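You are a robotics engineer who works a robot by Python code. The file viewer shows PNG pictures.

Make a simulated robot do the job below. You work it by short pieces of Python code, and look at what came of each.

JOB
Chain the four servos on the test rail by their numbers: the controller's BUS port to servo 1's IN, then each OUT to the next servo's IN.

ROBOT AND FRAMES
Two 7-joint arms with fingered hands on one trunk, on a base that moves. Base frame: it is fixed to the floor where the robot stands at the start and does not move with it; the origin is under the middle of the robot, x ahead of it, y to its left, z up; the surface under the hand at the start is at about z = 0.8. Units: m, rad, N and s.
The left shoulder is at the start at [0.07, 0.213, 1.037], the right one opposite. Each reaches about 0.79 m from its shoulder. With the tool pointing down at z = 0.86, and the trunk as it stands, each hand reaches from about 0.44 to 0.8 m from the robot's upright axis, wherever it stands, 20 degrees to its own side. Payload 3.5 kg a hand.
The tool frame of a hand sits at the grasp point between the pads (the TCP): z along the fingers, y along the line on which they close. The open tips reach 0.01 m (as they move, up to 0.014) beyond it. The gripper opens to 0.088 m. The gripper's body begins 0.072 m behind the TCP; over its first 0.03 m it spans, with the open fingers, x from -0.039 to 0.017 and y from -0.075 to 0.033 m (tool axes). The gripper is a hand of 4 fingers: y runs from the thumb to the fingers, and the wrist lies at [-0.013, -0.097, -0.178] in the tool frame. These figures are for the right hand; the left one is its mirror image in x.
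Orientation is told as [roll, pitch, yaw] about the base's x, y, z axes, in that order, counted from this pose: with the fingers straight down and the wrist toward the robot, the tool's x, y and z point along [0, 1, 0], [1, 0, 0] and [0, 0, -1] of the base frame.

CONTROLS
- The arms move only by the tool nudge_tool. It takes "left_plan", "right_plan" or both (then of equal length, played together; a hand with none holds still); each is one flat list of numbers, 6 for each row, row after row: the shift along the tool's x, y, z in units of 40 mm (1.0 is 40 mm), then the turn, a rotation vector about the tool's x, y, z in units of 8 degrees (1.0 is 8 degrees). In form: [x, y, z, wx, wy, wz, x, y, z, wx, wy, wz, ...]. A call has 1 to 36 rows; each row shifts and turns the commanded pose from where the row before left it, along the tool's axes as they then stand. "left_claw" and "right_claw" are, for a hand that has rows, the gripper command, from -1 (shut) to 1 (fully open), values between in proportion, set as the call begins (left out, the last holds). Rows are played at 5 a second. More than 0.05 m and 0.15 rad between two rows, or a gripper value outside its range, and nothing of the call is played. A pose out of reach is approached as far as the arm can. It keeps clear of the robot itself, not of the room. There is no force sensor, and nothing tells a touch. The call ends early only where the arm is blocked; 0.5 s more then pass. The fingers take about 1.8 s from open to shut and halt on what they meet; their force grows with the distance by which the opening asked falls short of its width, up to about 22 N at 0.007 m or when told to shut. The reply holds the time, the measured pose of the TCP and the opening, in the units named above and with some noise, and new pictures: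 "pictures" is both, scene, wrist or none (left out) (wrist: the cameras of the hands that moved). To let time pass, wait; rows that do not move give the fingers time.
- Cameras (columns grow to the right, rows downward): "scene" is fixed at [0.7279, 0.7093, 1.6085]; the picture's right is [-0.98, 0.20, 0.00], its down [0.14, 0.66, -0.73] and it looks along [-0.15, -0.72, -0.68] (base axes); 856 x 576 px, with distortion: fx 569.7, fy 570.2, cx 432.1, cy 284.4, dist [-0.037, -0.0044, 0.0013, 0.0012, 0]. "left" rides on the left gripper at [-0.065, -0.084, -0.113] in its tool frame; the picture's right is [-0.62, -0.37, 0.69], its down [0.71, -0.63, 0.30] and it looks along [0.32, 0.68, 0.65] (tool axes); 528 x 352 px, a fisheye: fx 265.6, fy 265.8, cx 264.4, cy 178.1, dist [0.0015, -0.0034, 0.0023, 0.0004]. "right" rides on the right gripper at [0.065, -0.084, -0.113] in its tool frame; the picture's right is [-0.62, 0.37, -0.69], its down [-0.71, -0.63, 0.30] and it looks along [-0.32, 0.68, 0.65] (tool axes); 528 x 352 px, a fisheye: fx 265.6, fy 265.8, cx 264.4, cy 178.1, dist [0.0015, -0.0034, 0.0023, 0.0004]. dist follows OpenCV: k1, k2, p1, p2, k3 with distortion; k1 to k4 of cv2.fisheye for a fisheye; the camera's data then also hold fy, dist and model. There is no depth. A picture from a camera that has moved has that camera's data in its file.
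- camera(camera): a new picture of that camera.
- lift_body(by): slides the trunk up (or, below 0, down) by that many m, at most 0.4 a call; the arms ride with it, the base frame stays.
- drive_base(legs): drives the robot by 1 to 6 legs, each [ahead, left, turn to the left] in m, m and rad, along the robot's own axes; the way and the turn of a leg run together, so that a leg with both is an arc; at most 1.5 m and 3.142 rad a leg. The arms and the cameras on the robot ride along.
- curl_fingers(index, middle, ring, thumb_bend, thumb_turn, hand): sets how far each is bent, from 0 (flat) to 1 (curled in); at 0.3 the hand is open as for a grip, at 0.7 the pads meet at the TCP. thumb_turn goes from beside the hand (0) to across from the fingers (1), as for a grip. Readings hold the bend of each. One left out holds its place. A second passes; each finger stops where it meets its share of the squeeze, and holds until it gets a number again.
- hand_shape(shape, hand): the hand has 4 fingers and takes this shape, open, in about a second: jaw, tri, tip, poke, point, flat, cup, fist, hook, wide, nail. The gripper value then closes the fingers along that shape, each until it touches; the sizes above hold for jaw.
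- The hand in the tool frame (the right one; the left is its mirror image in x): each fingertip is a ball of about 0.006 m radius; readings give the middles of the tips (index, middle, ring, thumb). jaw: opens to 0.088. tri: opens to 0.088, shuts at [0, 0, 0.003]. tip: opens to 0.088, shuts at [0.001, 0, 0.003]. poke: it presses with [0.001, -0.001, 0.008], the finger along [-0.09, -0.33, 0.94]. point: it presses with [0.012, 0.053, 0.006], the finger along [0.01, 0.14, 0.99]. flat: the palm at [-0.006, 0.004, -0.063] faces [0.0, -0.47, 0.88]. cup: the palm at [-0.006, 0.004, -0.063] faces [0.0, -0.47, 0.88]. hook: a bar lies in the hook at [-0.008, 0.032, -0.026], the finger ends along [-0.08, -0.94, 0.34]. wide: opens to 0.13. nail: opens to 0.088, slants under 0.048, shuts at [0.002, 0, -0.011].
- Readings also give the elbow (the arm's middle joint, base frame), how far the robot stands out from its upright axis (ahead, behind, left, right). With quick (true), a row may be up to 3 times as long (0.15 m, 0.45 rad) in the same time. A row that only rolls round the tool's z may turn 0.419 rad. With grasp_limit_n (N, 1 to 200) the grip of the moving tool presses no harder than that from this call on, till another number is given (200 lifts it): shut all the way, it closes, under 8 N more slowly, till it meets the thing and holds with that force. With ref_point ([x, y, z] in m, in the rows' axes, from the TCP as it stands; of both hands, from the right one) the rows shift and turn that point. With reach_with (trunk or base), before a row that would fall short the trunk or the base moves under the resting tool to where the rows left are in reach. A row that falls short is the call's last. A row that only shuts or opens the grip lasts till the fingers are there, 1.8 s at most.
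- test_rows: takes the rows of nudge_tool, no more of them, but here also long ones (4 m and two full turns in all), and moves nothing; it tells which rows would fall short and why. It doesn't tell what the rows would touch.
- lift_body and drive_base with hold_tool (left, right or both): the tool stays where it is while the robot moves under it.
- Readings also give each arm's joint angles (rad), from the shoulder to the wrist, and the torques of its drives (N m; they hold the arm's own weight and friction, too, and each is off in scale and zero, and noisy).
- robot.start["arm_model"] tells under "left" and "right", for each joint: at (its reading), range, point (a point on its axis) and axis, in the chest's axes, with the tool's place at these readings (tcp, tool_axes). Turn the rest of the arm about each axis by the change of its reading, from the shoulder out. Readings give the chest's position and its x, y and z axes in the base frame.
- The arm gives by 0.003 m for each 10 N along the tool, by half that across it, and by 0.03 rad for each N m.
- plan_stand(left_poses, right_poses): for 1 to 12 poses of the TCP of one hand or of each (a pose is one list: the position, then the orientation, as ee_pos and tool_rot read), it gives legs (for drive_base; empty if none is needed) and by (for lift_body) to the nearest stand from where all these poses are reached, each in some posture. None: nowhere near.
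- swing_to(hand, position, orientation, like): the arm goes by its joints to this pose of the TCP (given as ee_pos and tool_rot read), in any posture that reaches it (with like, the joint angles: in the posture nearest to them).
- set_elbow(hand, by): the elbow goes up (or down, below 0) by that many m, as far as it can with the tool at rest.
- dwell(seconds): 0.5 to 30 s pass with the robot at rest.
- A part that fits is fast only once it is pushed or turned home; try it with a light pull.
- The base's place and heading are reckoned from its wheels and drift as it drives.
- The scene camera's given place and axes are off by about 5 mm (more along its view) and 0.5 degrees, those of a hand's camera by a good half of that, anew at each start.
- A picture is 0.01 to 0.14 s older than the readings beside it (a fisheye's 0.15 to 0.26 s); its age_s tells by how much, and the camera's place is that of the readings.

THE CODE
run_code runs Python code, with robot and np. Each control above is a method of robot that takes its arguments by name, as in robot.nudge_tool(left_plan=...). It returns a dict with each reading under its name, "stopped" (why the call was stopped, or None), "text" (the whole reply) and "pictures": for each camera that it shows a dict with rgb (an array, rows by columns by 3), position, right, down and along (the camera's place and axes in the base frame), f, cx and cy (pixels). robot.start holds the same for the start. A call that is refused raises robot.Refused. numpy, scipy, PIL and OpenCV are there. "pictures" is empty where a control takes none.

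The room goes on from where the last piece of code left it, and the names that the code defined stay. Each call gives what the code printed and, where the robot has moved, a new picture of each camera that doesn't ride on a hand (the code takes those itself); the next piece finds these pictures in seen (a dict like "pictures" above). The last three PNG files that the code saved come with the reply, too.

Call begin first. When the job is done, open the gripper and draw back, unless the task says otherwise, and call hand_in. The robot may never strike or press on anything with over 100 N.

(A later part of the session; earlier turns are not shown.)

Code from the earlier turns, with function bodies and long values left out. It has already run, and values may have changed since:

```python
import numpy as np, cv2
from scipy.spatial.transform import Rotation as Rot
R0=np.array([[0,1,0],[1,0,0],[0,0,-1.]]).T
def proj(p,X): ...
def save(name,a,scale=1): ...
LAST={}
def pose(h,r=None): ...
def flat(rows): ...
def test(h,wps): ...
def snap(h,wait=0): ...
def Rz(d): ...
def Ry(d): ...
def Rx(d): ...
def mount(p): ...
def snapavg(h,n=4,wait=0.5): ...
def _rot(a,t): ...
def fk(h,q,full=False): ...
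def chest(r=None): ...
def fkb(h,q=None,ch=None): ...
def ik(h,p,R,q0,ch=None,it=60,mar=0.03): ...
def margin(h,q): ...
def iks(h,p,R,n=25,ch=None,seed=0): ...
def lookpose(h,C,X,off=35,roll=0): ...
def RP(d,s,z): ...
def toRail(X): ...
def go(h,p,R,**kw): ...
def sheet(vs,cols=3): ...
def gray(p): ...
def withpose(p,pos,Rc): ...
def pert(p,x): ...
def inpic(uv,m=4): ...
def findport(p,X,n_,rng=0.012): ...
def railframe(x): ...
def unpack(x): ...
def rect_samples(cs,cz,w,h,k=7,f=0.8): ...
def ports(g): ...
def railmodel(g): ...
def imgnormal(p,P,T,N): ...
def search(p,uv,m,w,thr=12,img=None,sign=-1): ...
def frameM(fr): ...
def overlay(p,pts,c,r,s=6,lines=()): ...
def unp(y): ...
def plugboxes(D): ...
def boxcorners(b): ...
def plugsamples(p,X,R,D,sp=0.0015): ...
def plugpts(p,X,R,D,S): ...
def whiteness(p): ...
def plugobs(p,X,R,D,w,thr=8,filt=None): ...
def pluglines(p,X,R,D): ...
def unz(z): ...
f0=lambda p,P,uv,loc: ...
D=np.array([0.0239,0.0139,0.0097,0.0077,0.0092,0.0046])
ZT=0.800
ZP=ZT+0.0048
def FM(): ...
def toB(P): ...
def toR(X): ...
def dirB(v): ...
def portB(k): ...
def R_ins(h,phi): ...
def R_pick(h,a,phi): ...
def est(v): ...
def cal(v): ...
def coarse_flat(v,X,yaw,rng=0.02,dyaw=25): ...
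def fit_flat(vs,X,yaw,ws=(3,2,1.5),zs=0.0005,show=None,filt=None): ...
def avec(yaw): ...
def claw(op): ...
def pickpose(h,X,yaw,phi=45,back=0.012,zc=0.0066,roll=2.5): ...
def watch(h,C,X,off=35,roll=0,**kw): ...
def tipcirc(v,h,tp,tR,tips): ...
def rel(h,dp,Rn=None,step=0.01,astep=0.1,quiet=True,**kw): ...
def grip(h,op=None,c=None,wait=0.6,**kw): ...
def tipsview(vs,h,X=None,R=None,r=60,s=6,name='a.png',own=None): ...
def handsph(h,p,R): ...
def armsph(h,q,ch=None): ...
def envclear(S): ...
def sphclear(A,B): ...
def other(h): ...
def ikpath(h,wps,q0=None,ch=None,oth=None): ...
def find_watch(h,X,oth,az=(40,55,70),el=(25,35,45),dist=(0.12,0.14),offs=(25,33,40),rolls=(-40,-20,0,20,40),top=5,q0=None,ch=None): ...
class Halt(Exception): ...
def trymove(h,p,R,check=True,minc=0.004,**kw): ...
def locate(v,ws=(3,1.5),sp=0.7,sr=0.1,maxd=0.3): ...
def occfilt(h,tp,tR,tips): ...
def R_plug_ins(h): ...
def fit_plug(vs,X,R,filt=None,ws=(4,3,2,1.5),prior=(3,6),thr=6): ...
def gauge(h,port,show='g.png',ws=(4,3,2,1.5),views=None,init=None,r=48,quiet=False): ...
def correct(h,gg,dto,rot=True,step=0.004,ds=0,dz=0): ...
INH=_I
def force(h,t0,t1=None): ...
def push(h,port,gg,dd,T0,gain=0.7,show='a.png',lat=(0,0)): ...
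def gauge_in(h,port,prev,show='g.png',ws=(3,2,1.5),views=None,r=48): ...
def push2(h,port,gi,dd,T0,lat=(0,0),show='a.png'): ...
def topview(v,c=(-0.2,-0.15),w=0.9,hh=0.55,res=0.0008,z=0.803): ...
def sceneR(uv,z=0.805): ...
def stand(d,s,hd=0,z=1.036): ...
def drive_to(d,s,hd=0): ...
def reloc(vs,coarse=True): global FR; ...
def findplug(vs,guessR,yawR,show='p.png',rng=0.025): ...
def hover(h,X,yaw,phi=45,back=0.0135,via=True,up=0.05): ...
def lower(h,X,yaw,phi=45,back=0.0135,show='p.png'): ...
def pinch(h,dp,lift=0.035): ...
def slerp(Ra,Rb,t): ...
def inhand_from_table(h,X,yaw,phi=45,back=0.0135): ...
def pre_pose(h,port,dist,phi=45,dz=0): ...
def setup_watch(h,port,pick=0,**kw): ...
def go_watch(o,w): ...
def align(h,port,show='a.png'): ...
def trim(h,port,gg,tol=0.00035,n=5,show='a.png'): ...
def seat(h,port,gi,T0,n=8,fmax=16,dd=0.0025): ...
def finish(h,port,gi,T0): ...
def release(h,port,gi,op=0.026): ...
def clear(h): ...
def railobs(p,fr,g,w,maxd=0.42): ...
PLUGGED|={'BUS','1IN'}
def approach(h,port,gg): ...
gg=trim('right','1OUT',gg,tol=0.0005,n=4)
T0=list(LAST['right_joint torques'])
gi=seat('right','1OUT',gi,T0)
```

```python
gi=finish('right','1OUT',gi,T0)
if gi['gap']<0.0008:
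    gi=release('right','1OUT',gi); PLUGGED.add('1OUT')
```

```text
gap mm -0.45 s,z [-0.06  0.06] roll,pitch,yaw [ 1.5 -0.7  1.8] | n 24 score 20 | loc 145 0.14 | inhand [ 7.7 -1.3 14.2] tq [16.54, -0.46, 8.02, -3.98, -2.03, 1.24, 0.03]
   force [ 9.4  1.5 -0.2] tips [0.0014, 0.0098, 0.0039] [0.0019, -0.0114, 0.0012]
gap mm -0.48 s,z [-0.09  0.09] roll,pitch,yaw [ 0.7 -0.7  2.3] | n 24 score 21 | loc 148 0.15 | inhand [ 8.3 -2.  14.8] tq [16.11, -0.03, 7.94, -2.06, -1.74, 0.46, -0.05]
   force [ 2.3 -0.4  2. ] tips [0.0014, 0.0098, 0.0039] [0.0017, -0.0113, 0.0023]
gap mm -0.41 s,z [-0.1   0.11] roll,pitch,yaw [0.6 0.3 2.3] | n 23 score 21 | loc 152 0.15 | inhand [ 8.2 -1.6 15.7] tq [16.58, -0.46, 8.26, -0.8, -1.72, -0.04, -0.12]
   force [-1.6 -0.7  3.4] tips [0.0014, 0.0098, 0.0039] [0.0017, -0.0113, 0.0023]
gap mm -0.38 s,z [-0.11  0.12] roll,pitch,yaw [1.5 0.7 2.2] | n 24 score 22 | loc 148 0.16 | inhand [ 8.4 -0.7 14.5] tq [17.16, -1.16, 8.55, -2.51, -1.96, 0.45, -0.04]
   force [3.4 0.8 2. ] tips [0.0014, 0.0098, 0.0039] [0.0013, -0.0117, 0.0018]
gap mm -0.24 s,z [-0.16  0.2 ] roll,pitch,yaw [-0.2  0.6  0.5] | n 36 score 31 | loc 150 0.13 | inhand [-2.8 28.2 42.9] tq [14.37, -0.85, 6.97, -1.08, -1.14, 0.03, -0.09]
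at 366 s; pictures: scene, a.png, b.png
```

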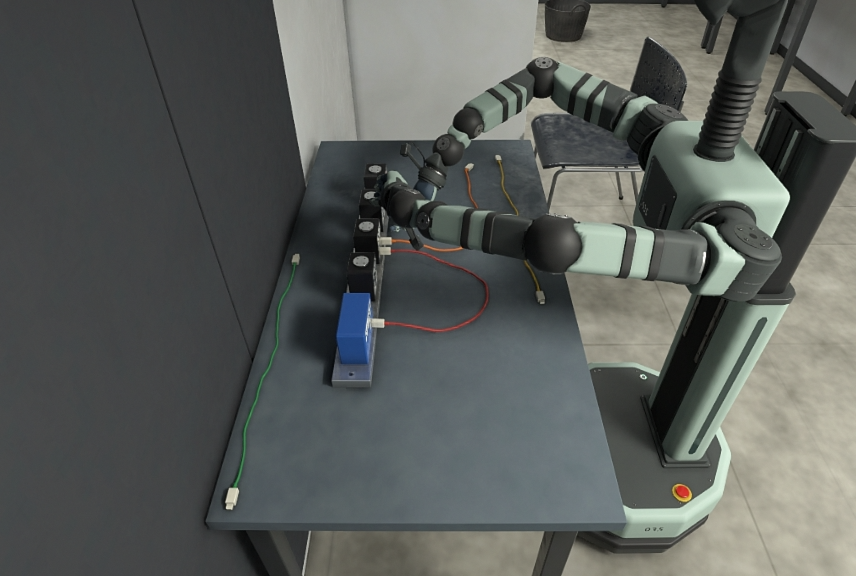

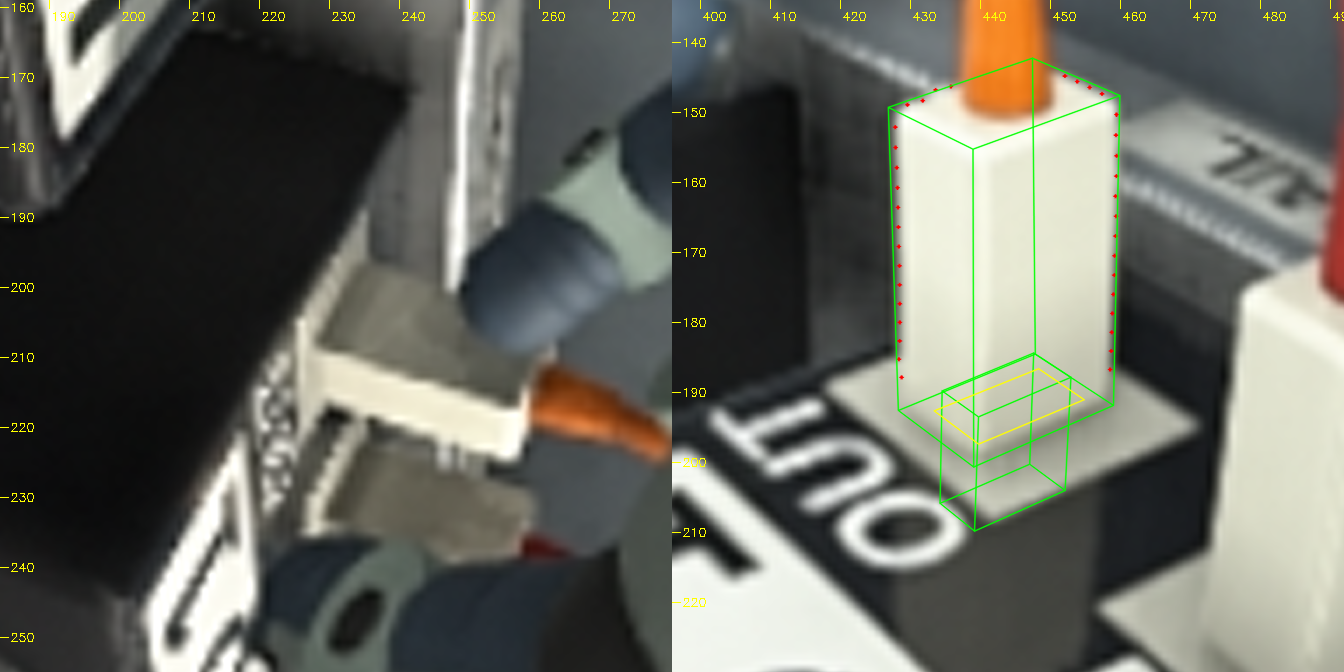

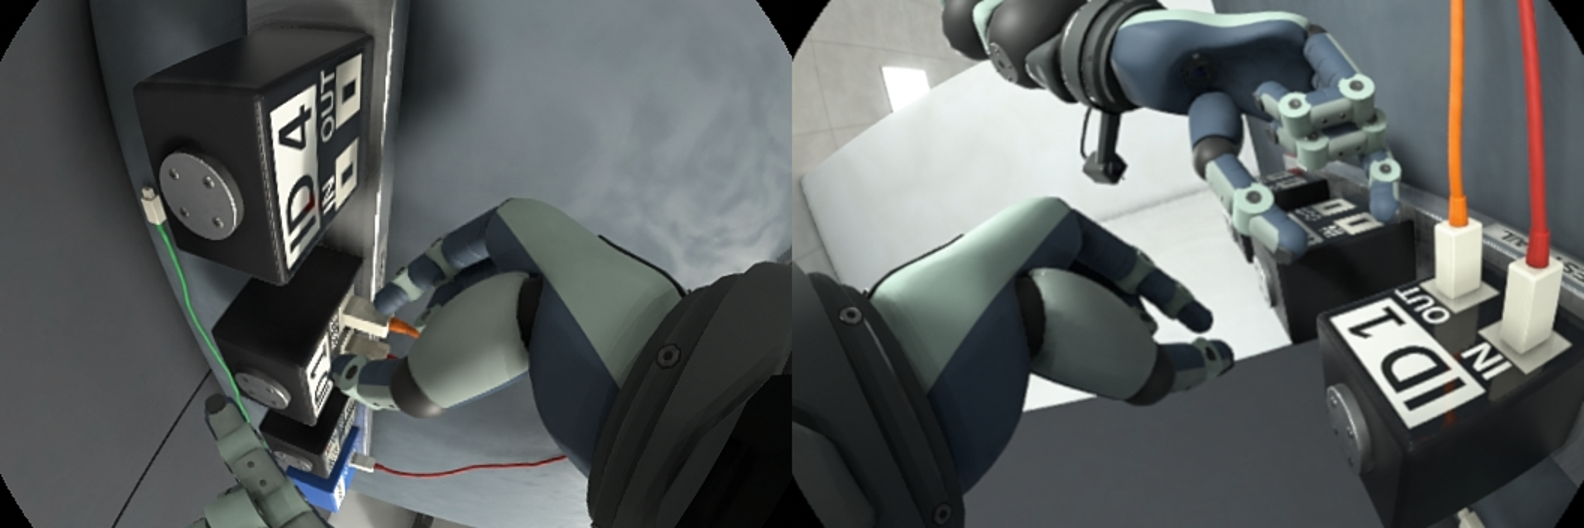

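```python
clear('right')
trymove('left',toB([-0.2,0.08,1.03]),Rz(-40)@R0)
trymove('right',toB([-0.18,-0.36,1.03]),Rz(-20)@R0)
a=snapavg('right'); save('a.png',a['rgb'],2)
g_=sceneR((469,167)); print(g_)
Xo,yo=findplug([a],g_[:2]+[0,-0.01],-100,show='b.png',rng=0.03)
for st in [(-0.66,-0.45),(-0.66,-0.52),(-0.64,-0.4)]:
    ch=stand(*st); print(st)
    p,R=pickpose('left',Xo,yo)
    for nm,pp,RR in [('pick',p,R),('ins',portB('2IN')-dirB([.014,0,0]),R_ins('left',45))]:
        o=iks('left',pp,RR,10,ch); print('  ',nm,[(round(x[0],2),x[1].round(2),toR(x[2]).round(2)) for x in o[:1]])
    oth=armsph('left',o[0][1],ch)
    find_watch('right',[-0.012,-0.345,0.846],oth,top=2,q0=[1.7,0.21,1.08,1.22,-0.34,-0.07,-2.06],ch=ch)
```

```text
left at [ 0.5037 -0.0104  1.028 ] err mm [-0.   0.9 -2. ] deg [-0.3 -0.1  0.5] open 0.0062 t 371.6
right at [ 0.4288 -0.4455  1.0317] err mm [-3.4  0.4  1.7] deg [-0.6 -0.1  0.1] open 0.0278 t 376.3
[-0.21   -0.5152  0.805 ]
match 0.82
plug [ 0.3588 -0.611   0.8047] rail [-0.2177 -0.5366  0.8047] yaw -130.1 rel -118.1 n 51 res px 0.16
(-0.66, -0.45)
   pick [(np.float64(0.62), array([ 1.92,  0.37,  0.73,  1.9 , -0.16,  0.13, -0.35]), array([-0.32, -0.15,  1.11]))]
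   ins [(np.float64(0.93), array([ 1.76,  0.72,  1.04,  1.58,  0.25, -0.03,  1.72]), array([-0.36, -0.06,  1.07]))]
(70, 25, 0.14, 40, 0) [ 0.022 -0.334  0.938] [ 1.51 -0.    1.22  0.47 -0.42 -0.83 -1.99] 0.02 0.054
(70, 35, 0.14, 40, -20) [-0.004 -0.306  0.936] [ 1.63 -0.08  1.05  0.49 -0.34 -0.91 -2.18] 0.019 0.034
(-0.66, -0.52)
   pick [(np.float64(0.55), array([ 1.99,  0.53,  0.58,  1.97, -0.24,  0.03, -0.46]), array([-0.34, -0.17,  1.12]))]
   ins [(np.float64(0.96), array([ 1.82,  0.84,  0.94,  1.55,  0.19, -0.18,  1.66]), array([-0.38, -0.1 ,  1.07]))]
(55, 25, 0.14, 40, 0) [ 0.024 -0.343  0.938] [ 1.61 -0.03  1.13  0.79 -0.3  -0.25 -2.  ] 0.02 0.056
(55, 25, 0.14, 40, -20) [-0.003 -0.322  0.942] [ 1.68 -0.05  1.02  0.86 -0.35 -0.28 -2.21] 0.025 0.039
(-0.64, -0.4)
   pick [(np.float64(0.62), array([ 1.68,  0.38,  1.11,  1.89,  0.16,  0.25, -0.43]), array([-0.29, -0.1 ,  1.06]))]
   ins [(np.float64(0.86), array([1.41, 0.71, 1.63, 1.65, 0.59, 0.19, 1.56]), array([-0.33, -0.02,  1.  ]))]
(70, 25, 0.14, 40, 0) [ 0.022 -0.334  0.938] [ 1.6   0.26  1.12  0.88 -0.48 -0.68 -2.  ] 0.02 0.054
(70, 35, 0.14, 40, -20) [-0.004 -0.306  0.936] [ 1.76  0.17  0.96  0.92 -0.4  -0.76 -2.2 ] 0.019 0.034
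at 377 s; pictures: scene, a.png, b.png
```

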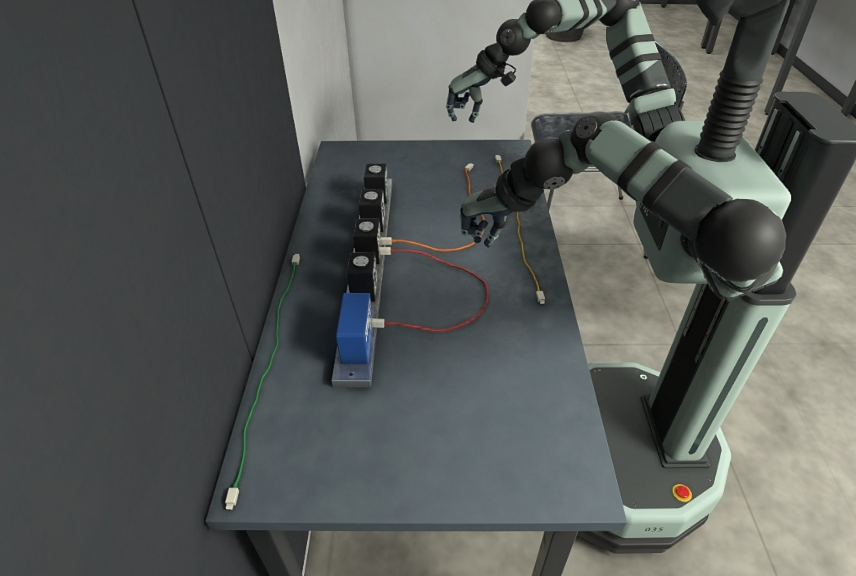

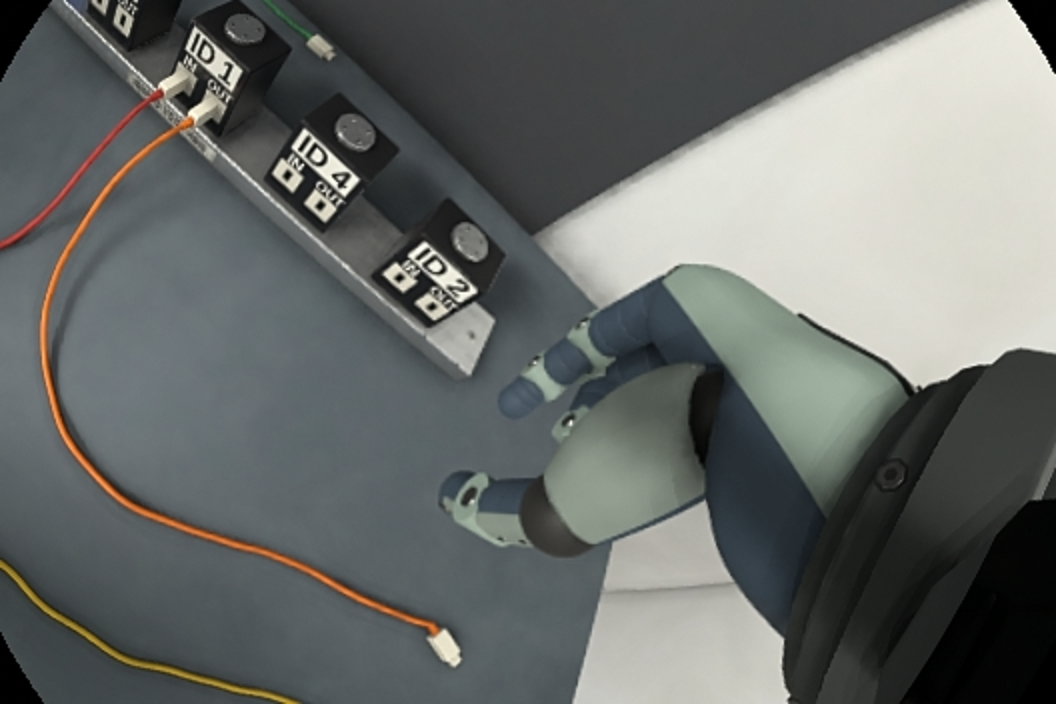

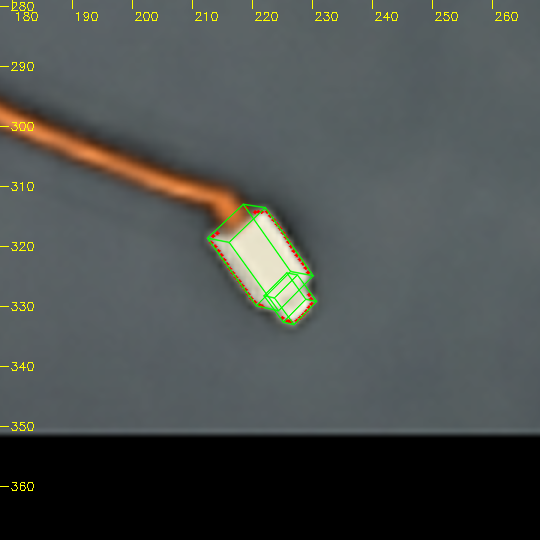

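```python
trymove('right',toB([-0.25,-0.36,1.05]),Rz(10)@R0)
drive_to(-0.675,-0.39)
a=snapavg('right');c=snapavg('left')
save('a.png',np.hstack([c['rgb'],a['rgb']]),1.7)
reloc([a,c])
Xo,yo=findplug([a],(-0.218,-0.537),-118,show='b.png')
```

```text
right at [ 0.3651 -0.4318  1.0503] err mm [ 1.3 -0.4  0.3] deg [-0.  -0.2  0.1] open 0.0278 t 378.2
stopped None robot [-0.6775 -0.3879  0.    ] -0.20292388073496426
coarse 4 0.33
rail [  0.6793  -0.1324   0.8459 -11.69  ] change [-3.59 -1.4   0.    0.25] [0, 43] res 0.12 [[-0.0, -0.0, 0.0], [0.3, 0.1, 0.3]]
match 0.86
plug [ 0.3578 -0.6109  0.8047] rail [-0.2178 -0.5337  0.8047] yaw -132.7 rel -121.0 n 56 res px 0.23
at 382 s; pictures: scene, a.png, b.png
```

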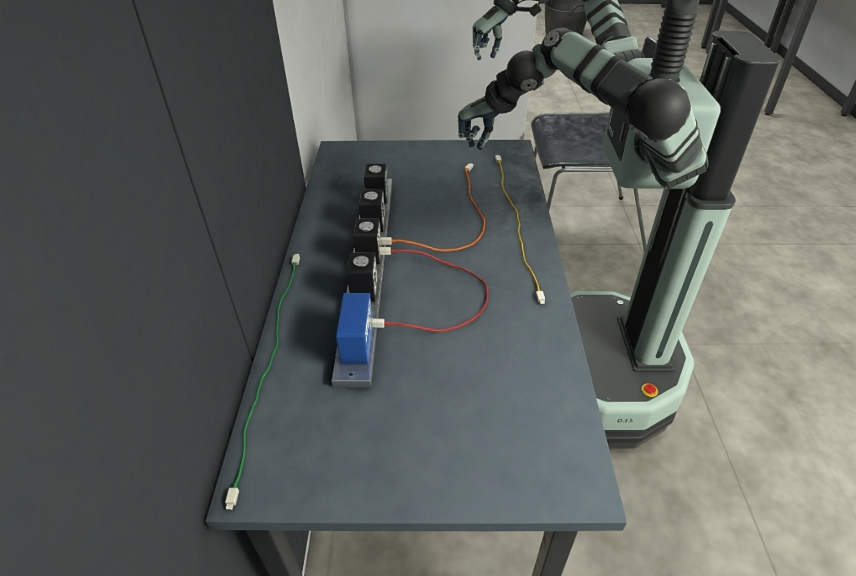

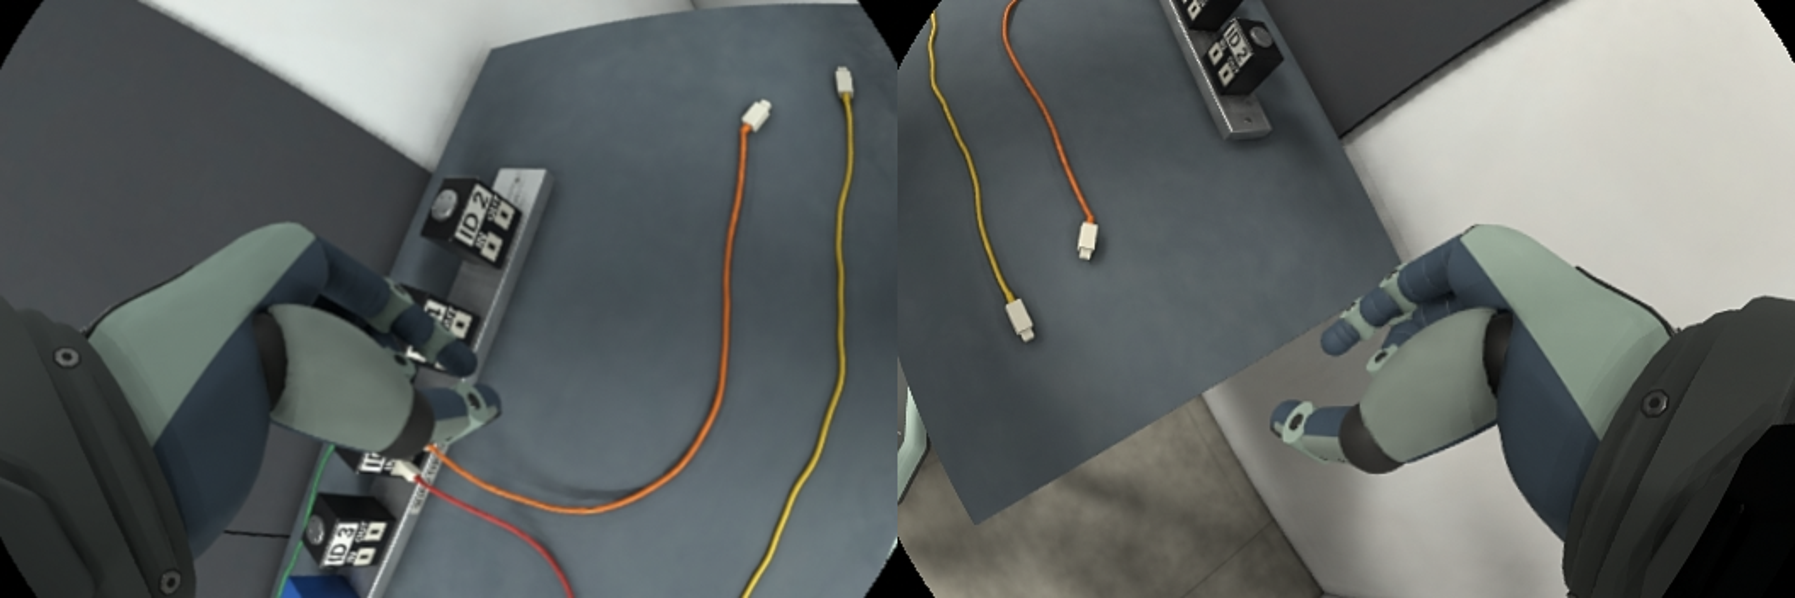

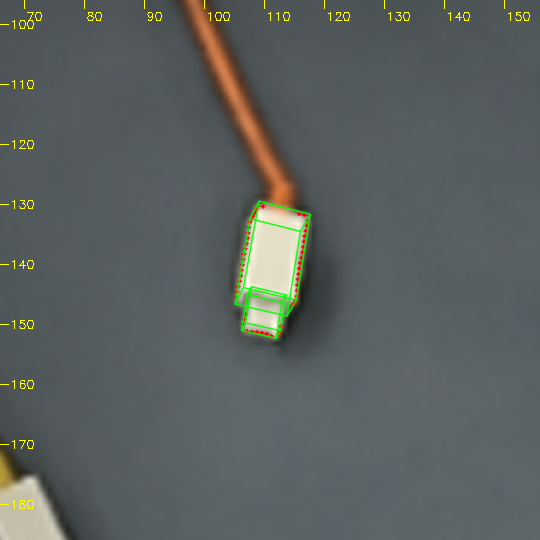

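```python
trymove('right',toB([-0.2,-0.8,1.1]),Rz(10)@R0)
p,R=pickpose('left',Xo,yo,roll=1)
trymove('left',p+dirB([0.05,0.03,0.12]),R,left_claw=claw(0.024))
c1=snapavg('left')
trymove('left',p+dirB([0.035,0.01,0.05]),R)
c=snapavg('left')
cs=[cal(c1),cal(c),cal(a)]
for R_,z_ in [(Rz(yo),ZP),(Rz(yo)@Rx(90),ZT+0.007)]:
    X6,R6,OB,rs=fit_plug(cs[:2],np.r_[Xo[:2],z_],R_,None,prior=(3,20),ws=(5,4,3,2,1.5))
    print(toR(X6),Rot.from_matrix(R6).as_euler('xyz',degrees=True),rs)
    save('a.png' if z_==ZP else 'b.png',np.hstack([overlay(v,[(ob[1],(255,0,0))],proj(v,X6-0.008*R6[:,0]),35,8,[(pluglines(v,X6,R6,D),(0,255,0))]) for v,ob in zip(cs,OB)]))
save('c.png',c['rgb'],2)
```

```text
right at [ 0.3214 -0.8729  1.1012] err mm [0.1 2.4 1.2] deg [-0.1 -0.   0.3] open 0.0278 t 383.4
left at [ 0.4228 -0.5791  0.9283] err mm [-0.4  2.3 -0.5] deg [-0.1 -0.2  0. ] open 0.0235 t 385.9
left at [ 0.4038 -0.5994  0.8609] err mm [-0.6 -1.4  2.1] deg [-0.  -0.1  0. ] open 0.0235 t 387.4
[-0.2179 -0.5333  0.8043] [  -0.3129    3.7583 -130.1926] 0.10121480113087637
[-0.2182 -0.5335  0.8047] [  64.4788    0.0188 -131.6263] 0.14690490306349283
at 388 s; pictures: scene, a.png, b.png, c.png
```

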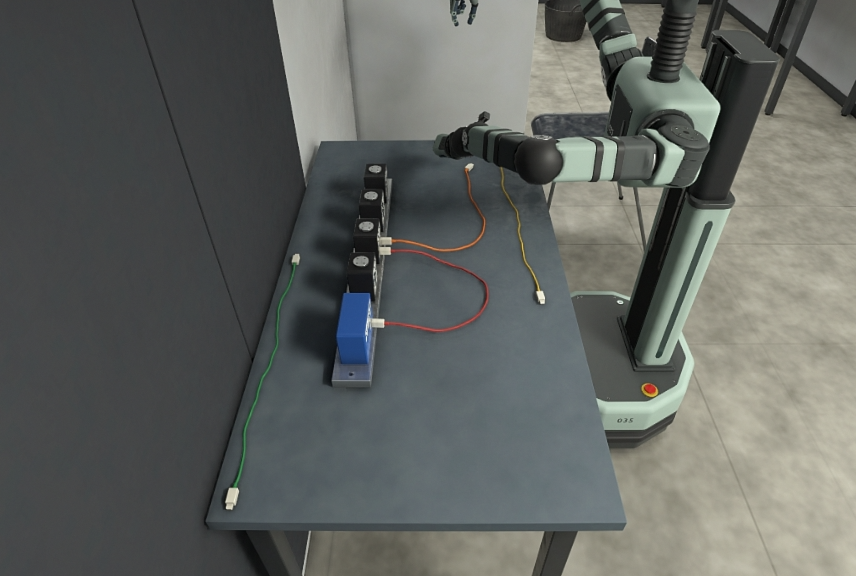

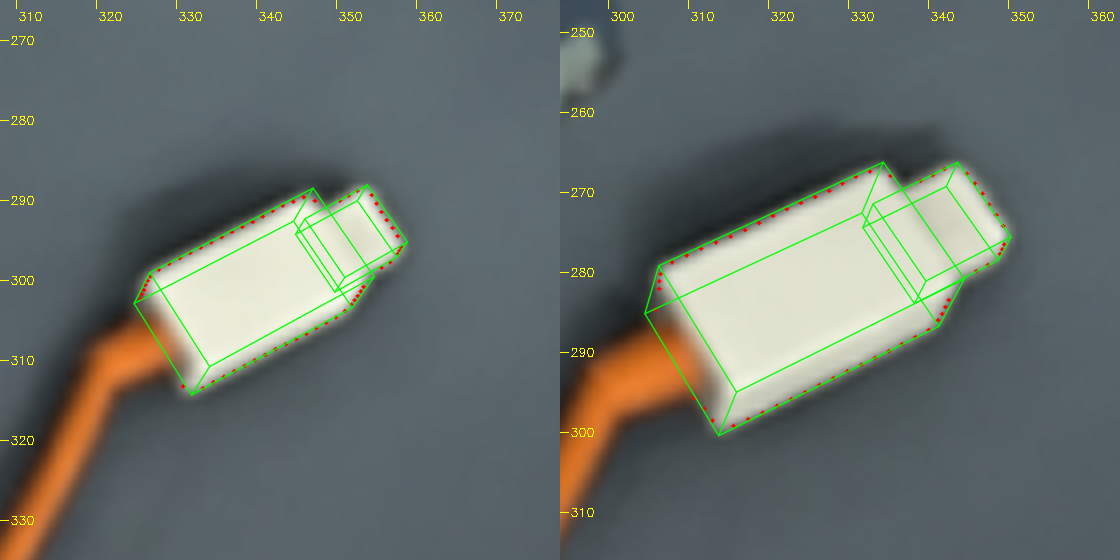

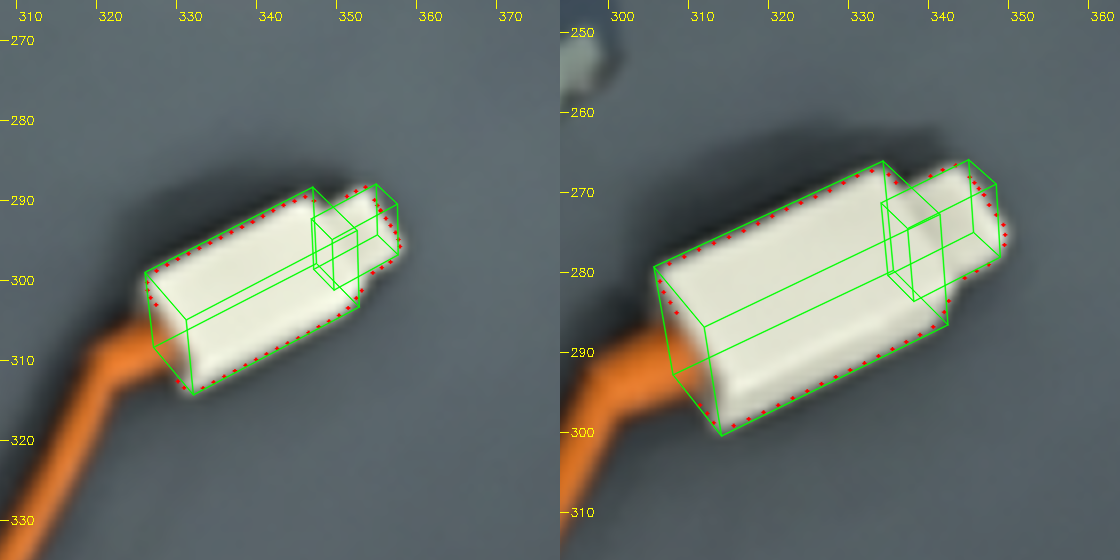

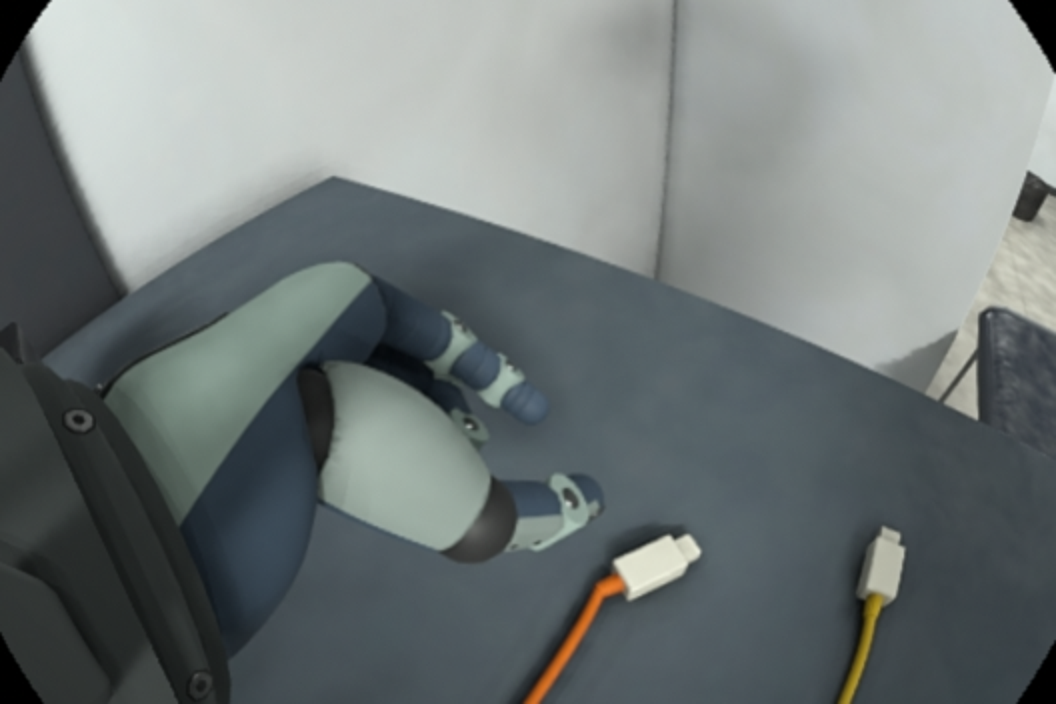

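```python
Xo=np.r_[X6[:2],ZP]; Xo,yo=fit_flat(cs[:2],Xo,-130.2)
hover('left',Xo,yo,via=False,up=0.04,back=0.013)
dp,X2,y2=lower('left',Xo,yo,show='a.png',back=0.013)
c=pinch('left',dp,lift=0.03)
inhand_from_table('left',X2,y2,back=0.013)
```

```text
plug [ 0.3578 -0.6104  0.8047] rail [-0.218  -0.5332  0.8047] yaw -131.2 rel -119.5 n 115 res px 0.13
left at [ 0.3683 -0.6004  0.8496] err mm [-0.2 -1.3  0.8] deg [ 0.1  0.2 -0.2] open 0.0235 t 388.9
plug [ 0.3583 -0.6108  0.8048] rail [-0.2173 -0.5335  0.8048] yaw -131.6 rel -119.9 n 38 res px 0.14
to go [ -0.1   1.3 -12.5]
down [-0.2102 -0.5181  0.8097] force [-0.4 -0.5 -7.1]
open 0.005 [-0.0013, 0.0076, 0.0047] [-0.0012, -0.0121, 0.0021]
open 0.0059 [-0.0015, 0.0091, 0.0039] [0.0, -0.0129, 0.0016]
at 398 s; pictures: scene, a.png, q.png
```

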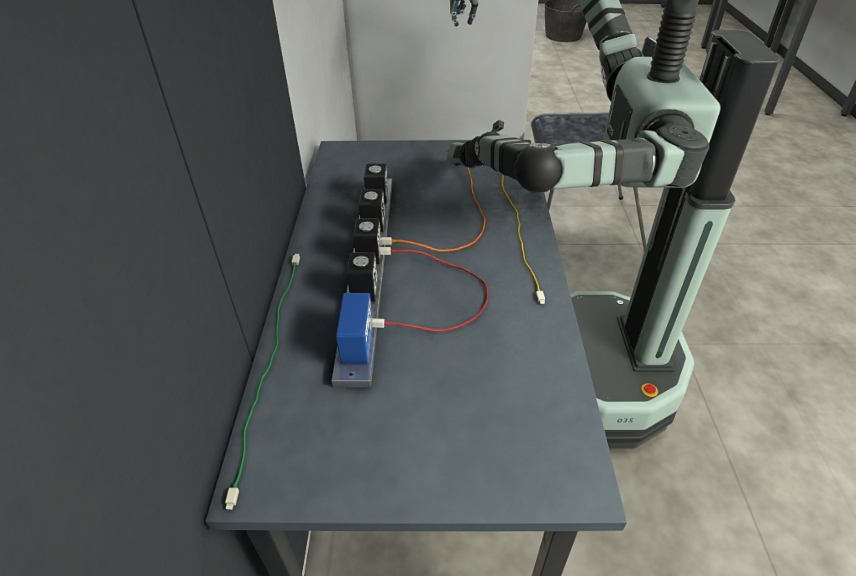

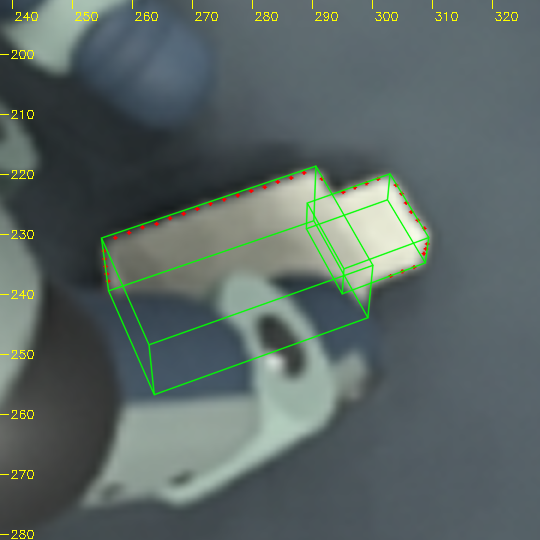

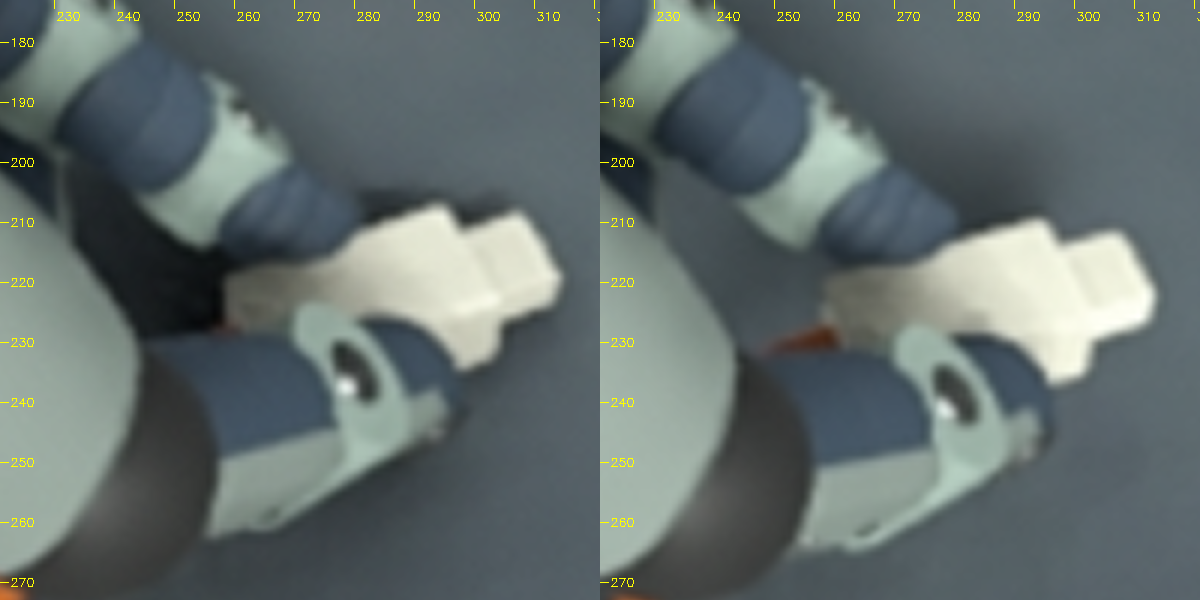

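```python
Rp=pose('left')[1]; p,Ri=pre_pose('left','2IN',0.04)
trymove('left',toB([-0.18,-0.49,0.875]),slerp(Rp,Ri,0.3),step=0.015,astep=0.08)
trymove('left',toB([-0.12,-0.41,0.88]),slerp(Rp,Ri,0.85),step=0.015,astep=0.08)
trymove('left',p+dirB([-0.015,0,0.02]),Ri,step=0.015,astep=0.08)
c=snapavg('left');save('a.png',c['rgb'],2)
reloc([c])
ow=setup_watch('left','2IN',top=8)
```

```text
left at [ 0.4044 -0.5761  0.8746] err mm [ 0.7 -0.4 -0.4] deg [-0.3 -0.3 -0.2] open 0.0065 t 400.7
left at [ 0.4787 -0.5087  0.8812] err mm [0.  0.9 1.2] deg [-0.3  0.1  0.2] open 0.0066 t 404.7
left at [ 0.5427 -0.4523  0.8655] err mm [ 1.4 -1.2  0.5] deg [ 0.1  0.2 -0.4] open 0.0066 t 406.3
coarse 3 0.9
rail [  0.6812  -0.1327   0.8459 -12.035 ] change [ 1.91 -0.35  0.   -0.35] [177] res 0.13 [[0.1, 0.2, -0.2]]
(70, 35, 0.14, 40, -20) [-0.004 -0.305  0.936] [ 1.65  0.08  1.09  0.58 -0.31 -0.98 -2.26] 0.019 0.035
(70, 25, 0.14, 40, -20) [-0.009 -0.32   0.942] [ 1.6   0.18  1.11  0.7  -0.53 -0.89 -2.23] 0.026 0.037
(55, 25, 0.14, 40, 0) [ 0.024 -0.342  0.938] [ 1.68  0.3   1.02  1.02 -0.44 -0.35 -1.97] 0.02 0.058
(55, 35, 0.14, 40, -20) [ 0.006 -0.308  0.936] [ 1.79  0.19  0.99  0.98 -0.23 -0.51 -2.22] 0.019 0.041
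(55, 25, 0.14, 40, -20) [-0.003 -0.322  0.942] [ 1.75  0.3   0.98  1.11 -0.43 -0.39 -2.28] 0.025 0.041
(40, 25, 0.14, 40, 0) [ 0.023 -0.351  0.938] [ 1.78  0.34  0.96  1.3  -0.36  0.1  -1.98] 0.02 0.06
(40, 35, 0.14, 40, -20) [ 0.015 -0.314  0.936] [ 1.87  0.21  0.96  1.19 -0.12 -0.12 -2.13] 0.019 0.048
(40, 25, 0.14, 40, -20) [ 0.003 -0.325  0.942] [ 1.83  0.31  0.94  1.34 -0.33  0.03 -2.26] 0.025 0.044
at 407 s; pictures: scene, a.png
```

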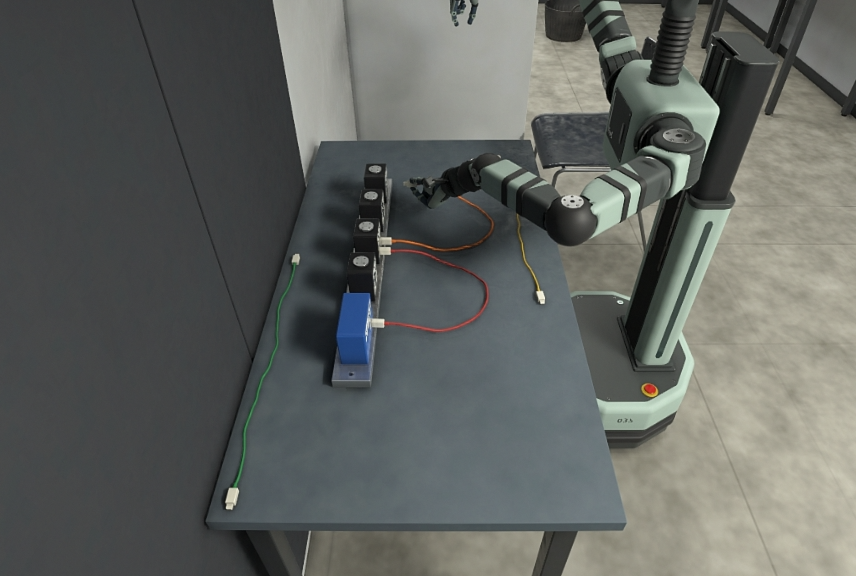

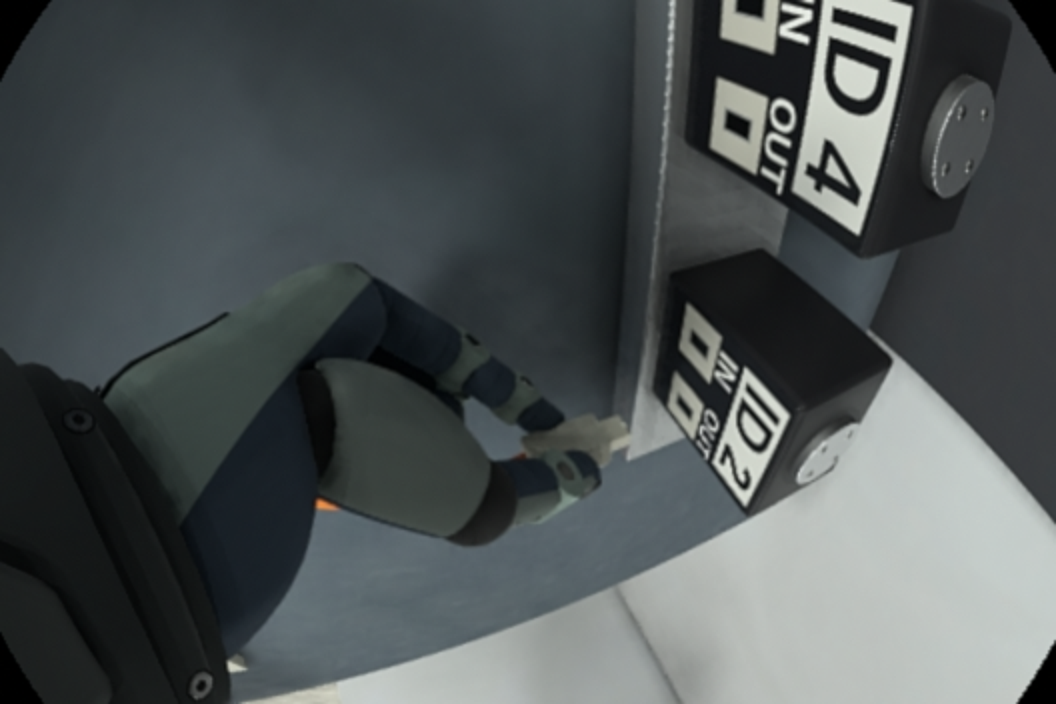

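```python
p,Ri=pre_pose('left','2IN',0.034); trymove('left',p,Ri,step=0.01)
trymove('right',toB([-0.13,-0.52,1.04]),slerp(pose('right')[1],ow[2][3],0.7),right_claw=-0.85)
go_watch('right',ow[2])
INH['left']=(INH['left'][0]+INH['left'][1][:,0]*0.002,INH['left'][1])
gg=gauge('left','2IN',show='a.png',ws=(7,5,4,3,2,1.5))
a,c=gg['views'];save('b.png',np.hstack([a['rgb'],c['rgb']]),1.7)
```

```text
left at [ 0.559  -0.456   0.8437] err mm [-2.9 -1.  -1.3] deg [ 0.2 -0.3 -0.1] open 0.0065 t 408.0
right at [ 0.4418 -0.6152  1.0411] err mm [-3.8 -1.   1.1] deg [ 0.3 -0.  -0. ] open 0.0055 t 410.6
right at [ 0.6068 -0.5098  0.9894] err mm [ 1.9 -2.6  1.3] deg [ 0.   0.3 -0.2] open 0.0055 t 413.2
right at [ 0.6316 -0.4733  0.9376] err mm [-1.2 -1.  -0.5] deg [-0.1 -0.1  0.3] open 0.0055 t 414.8
tip d,s,z mm [-24.85   1.36   0.3 ] front [-32.54   1.32  -0.08] roll,pitch,yaw [-1.5 -2.8  0.3] | n [28, 47] res 0.21 | loc 198 0.12 208 0.18 | inhand [-10.2  -2.3  16.3] tq [9.83, -0.2, 7.12, 1.67, -1.5, -0.05, 0.1]
at 415 s; pictures: scene, a.png, b.png
```

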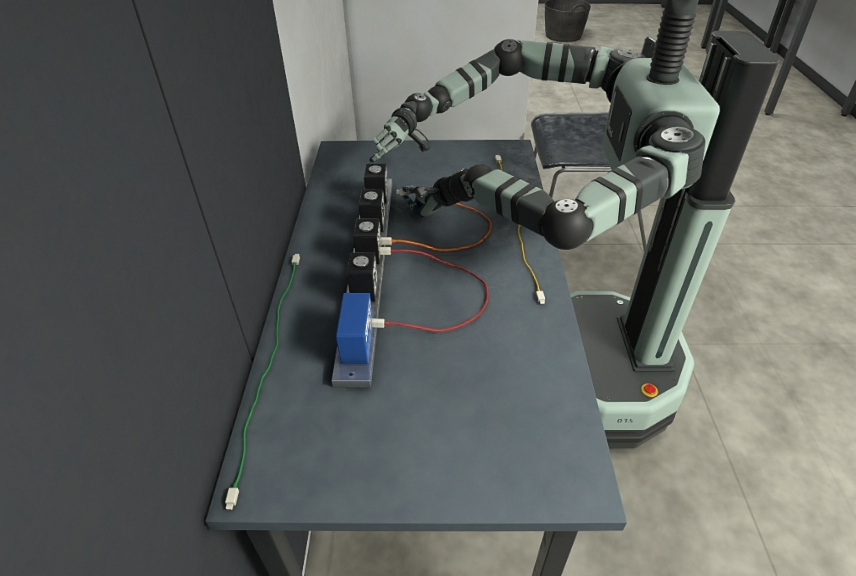

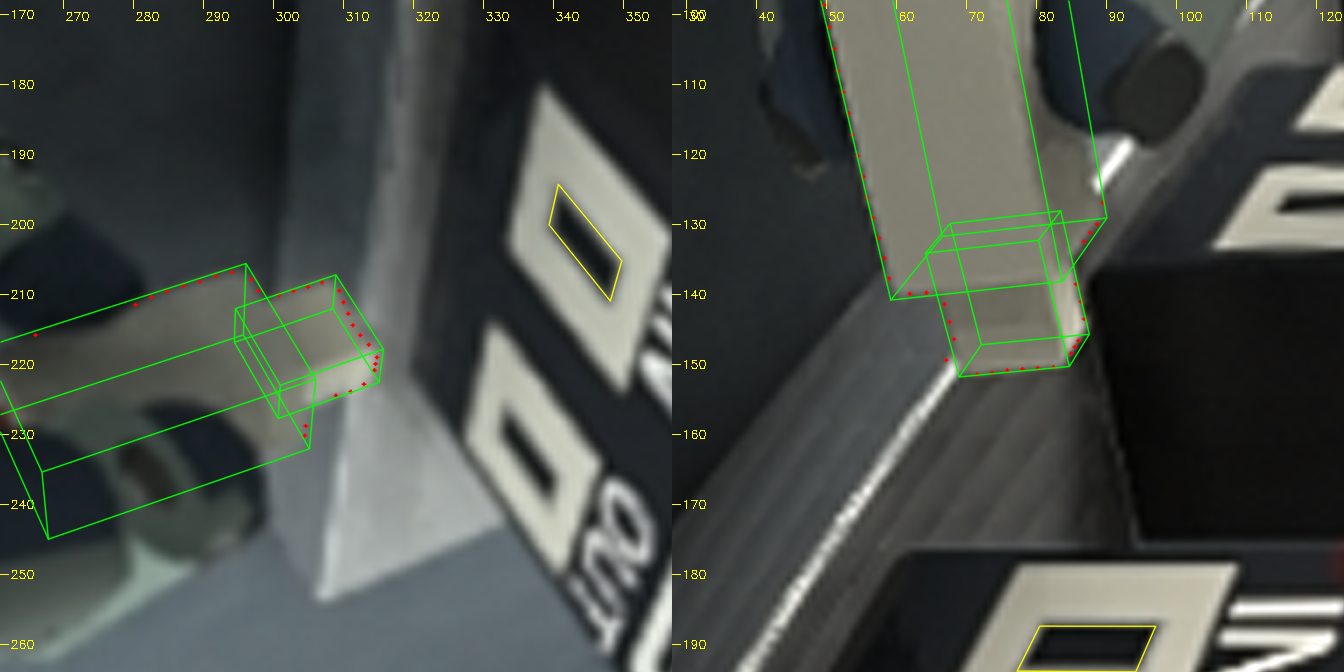

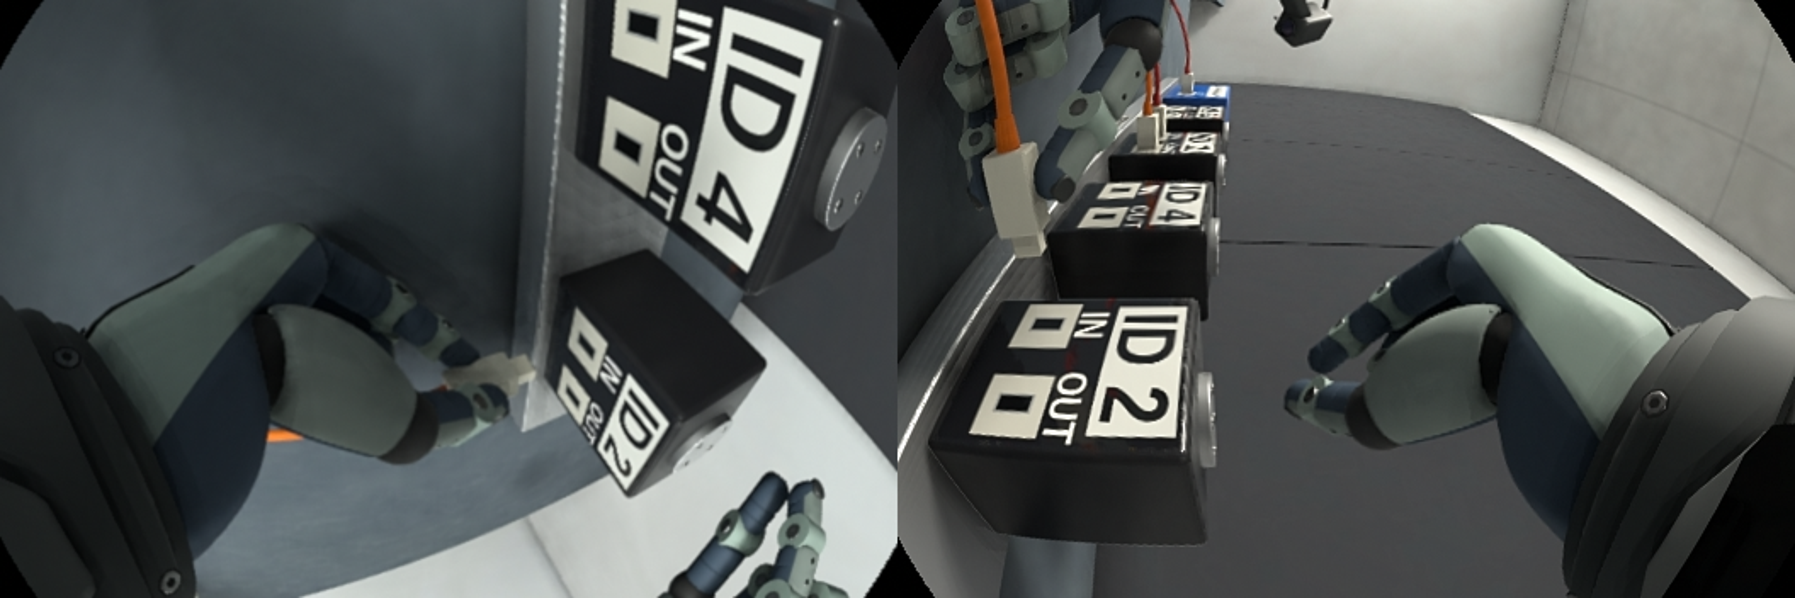

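```python
gg,gi,T0=approach('left','2IN',gg)
```

```text
tip d,s,z mm [-10.98  -0.45   0.8 ] front [-18.68  -0.52   0.8 ] roll,pitch,yaw [-1.7 -0.   0.5] | n [25, 48] res 0.19 | loc 183 0.13 185 0.19 | inhand [-9.8 -2.5 16.3] tq [10.06, 0.07, 7.09, 1.32, -1.44, -0.04, 0.1]
tip d,s,z mm [-5.13 -1.65  1.31] front [-12.83  -1.59   1.35] roll,pitch,yaw [-0.   0.3 -0.4] | n [23, 43] res 0.15 | loc 173 0.14 173 0.19 | inhand [-9.7 -2.1 16.1] tq [10.39, -0.2, 7.03, 1.23, -1.45, -0.05, 0.1]
tip d,s,z mm [-3.15 -0.22 -0.42] front [-10.85  -0.2   -0.4 ] roll,pitch,yaw [-0.6  0.1 -0.2] | n [20, 42] res 0.21 | loc 177 0.14 173 0.18 | inhand [-9.8 -2.1 16.1] tq [10.6, 0.24, 7.06, 1.25, -1.44, -0.06, 0.09]
tip d,s,z mm [-3.1   0.   -0.32] front [-10.8    0.03  -0.3 ] roll,pitch,yaw [-0.1  0.1 -0.2] | n [23, 43] res 0.17 | loc 177 0.14 174 0.18 | inhand [-9.5 -2.1 16. ] tq [10.44, -0.39, 7.03, 1.18, -1.43, -0.05, 0.1]
gap mm 6.62 s,z [ 0.01 -0.04] roll,pitch,yaw [-2.6  1.6  1.1] | n 31 score 28 | loc 149 0.16 | inhand [-10.4  -2.4  15.7] tq [10.22, 0.6, 6.46, -0.11, -1.36, 0.17, 0.16]
   force [ 1.6  0.4 -1. ] tips [-0.0012, 0.0095, 0.0038] [-0.0028, -0.01, 0.0014]
at 423 s; pictures: scene, p.png, a.png, b.png
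```

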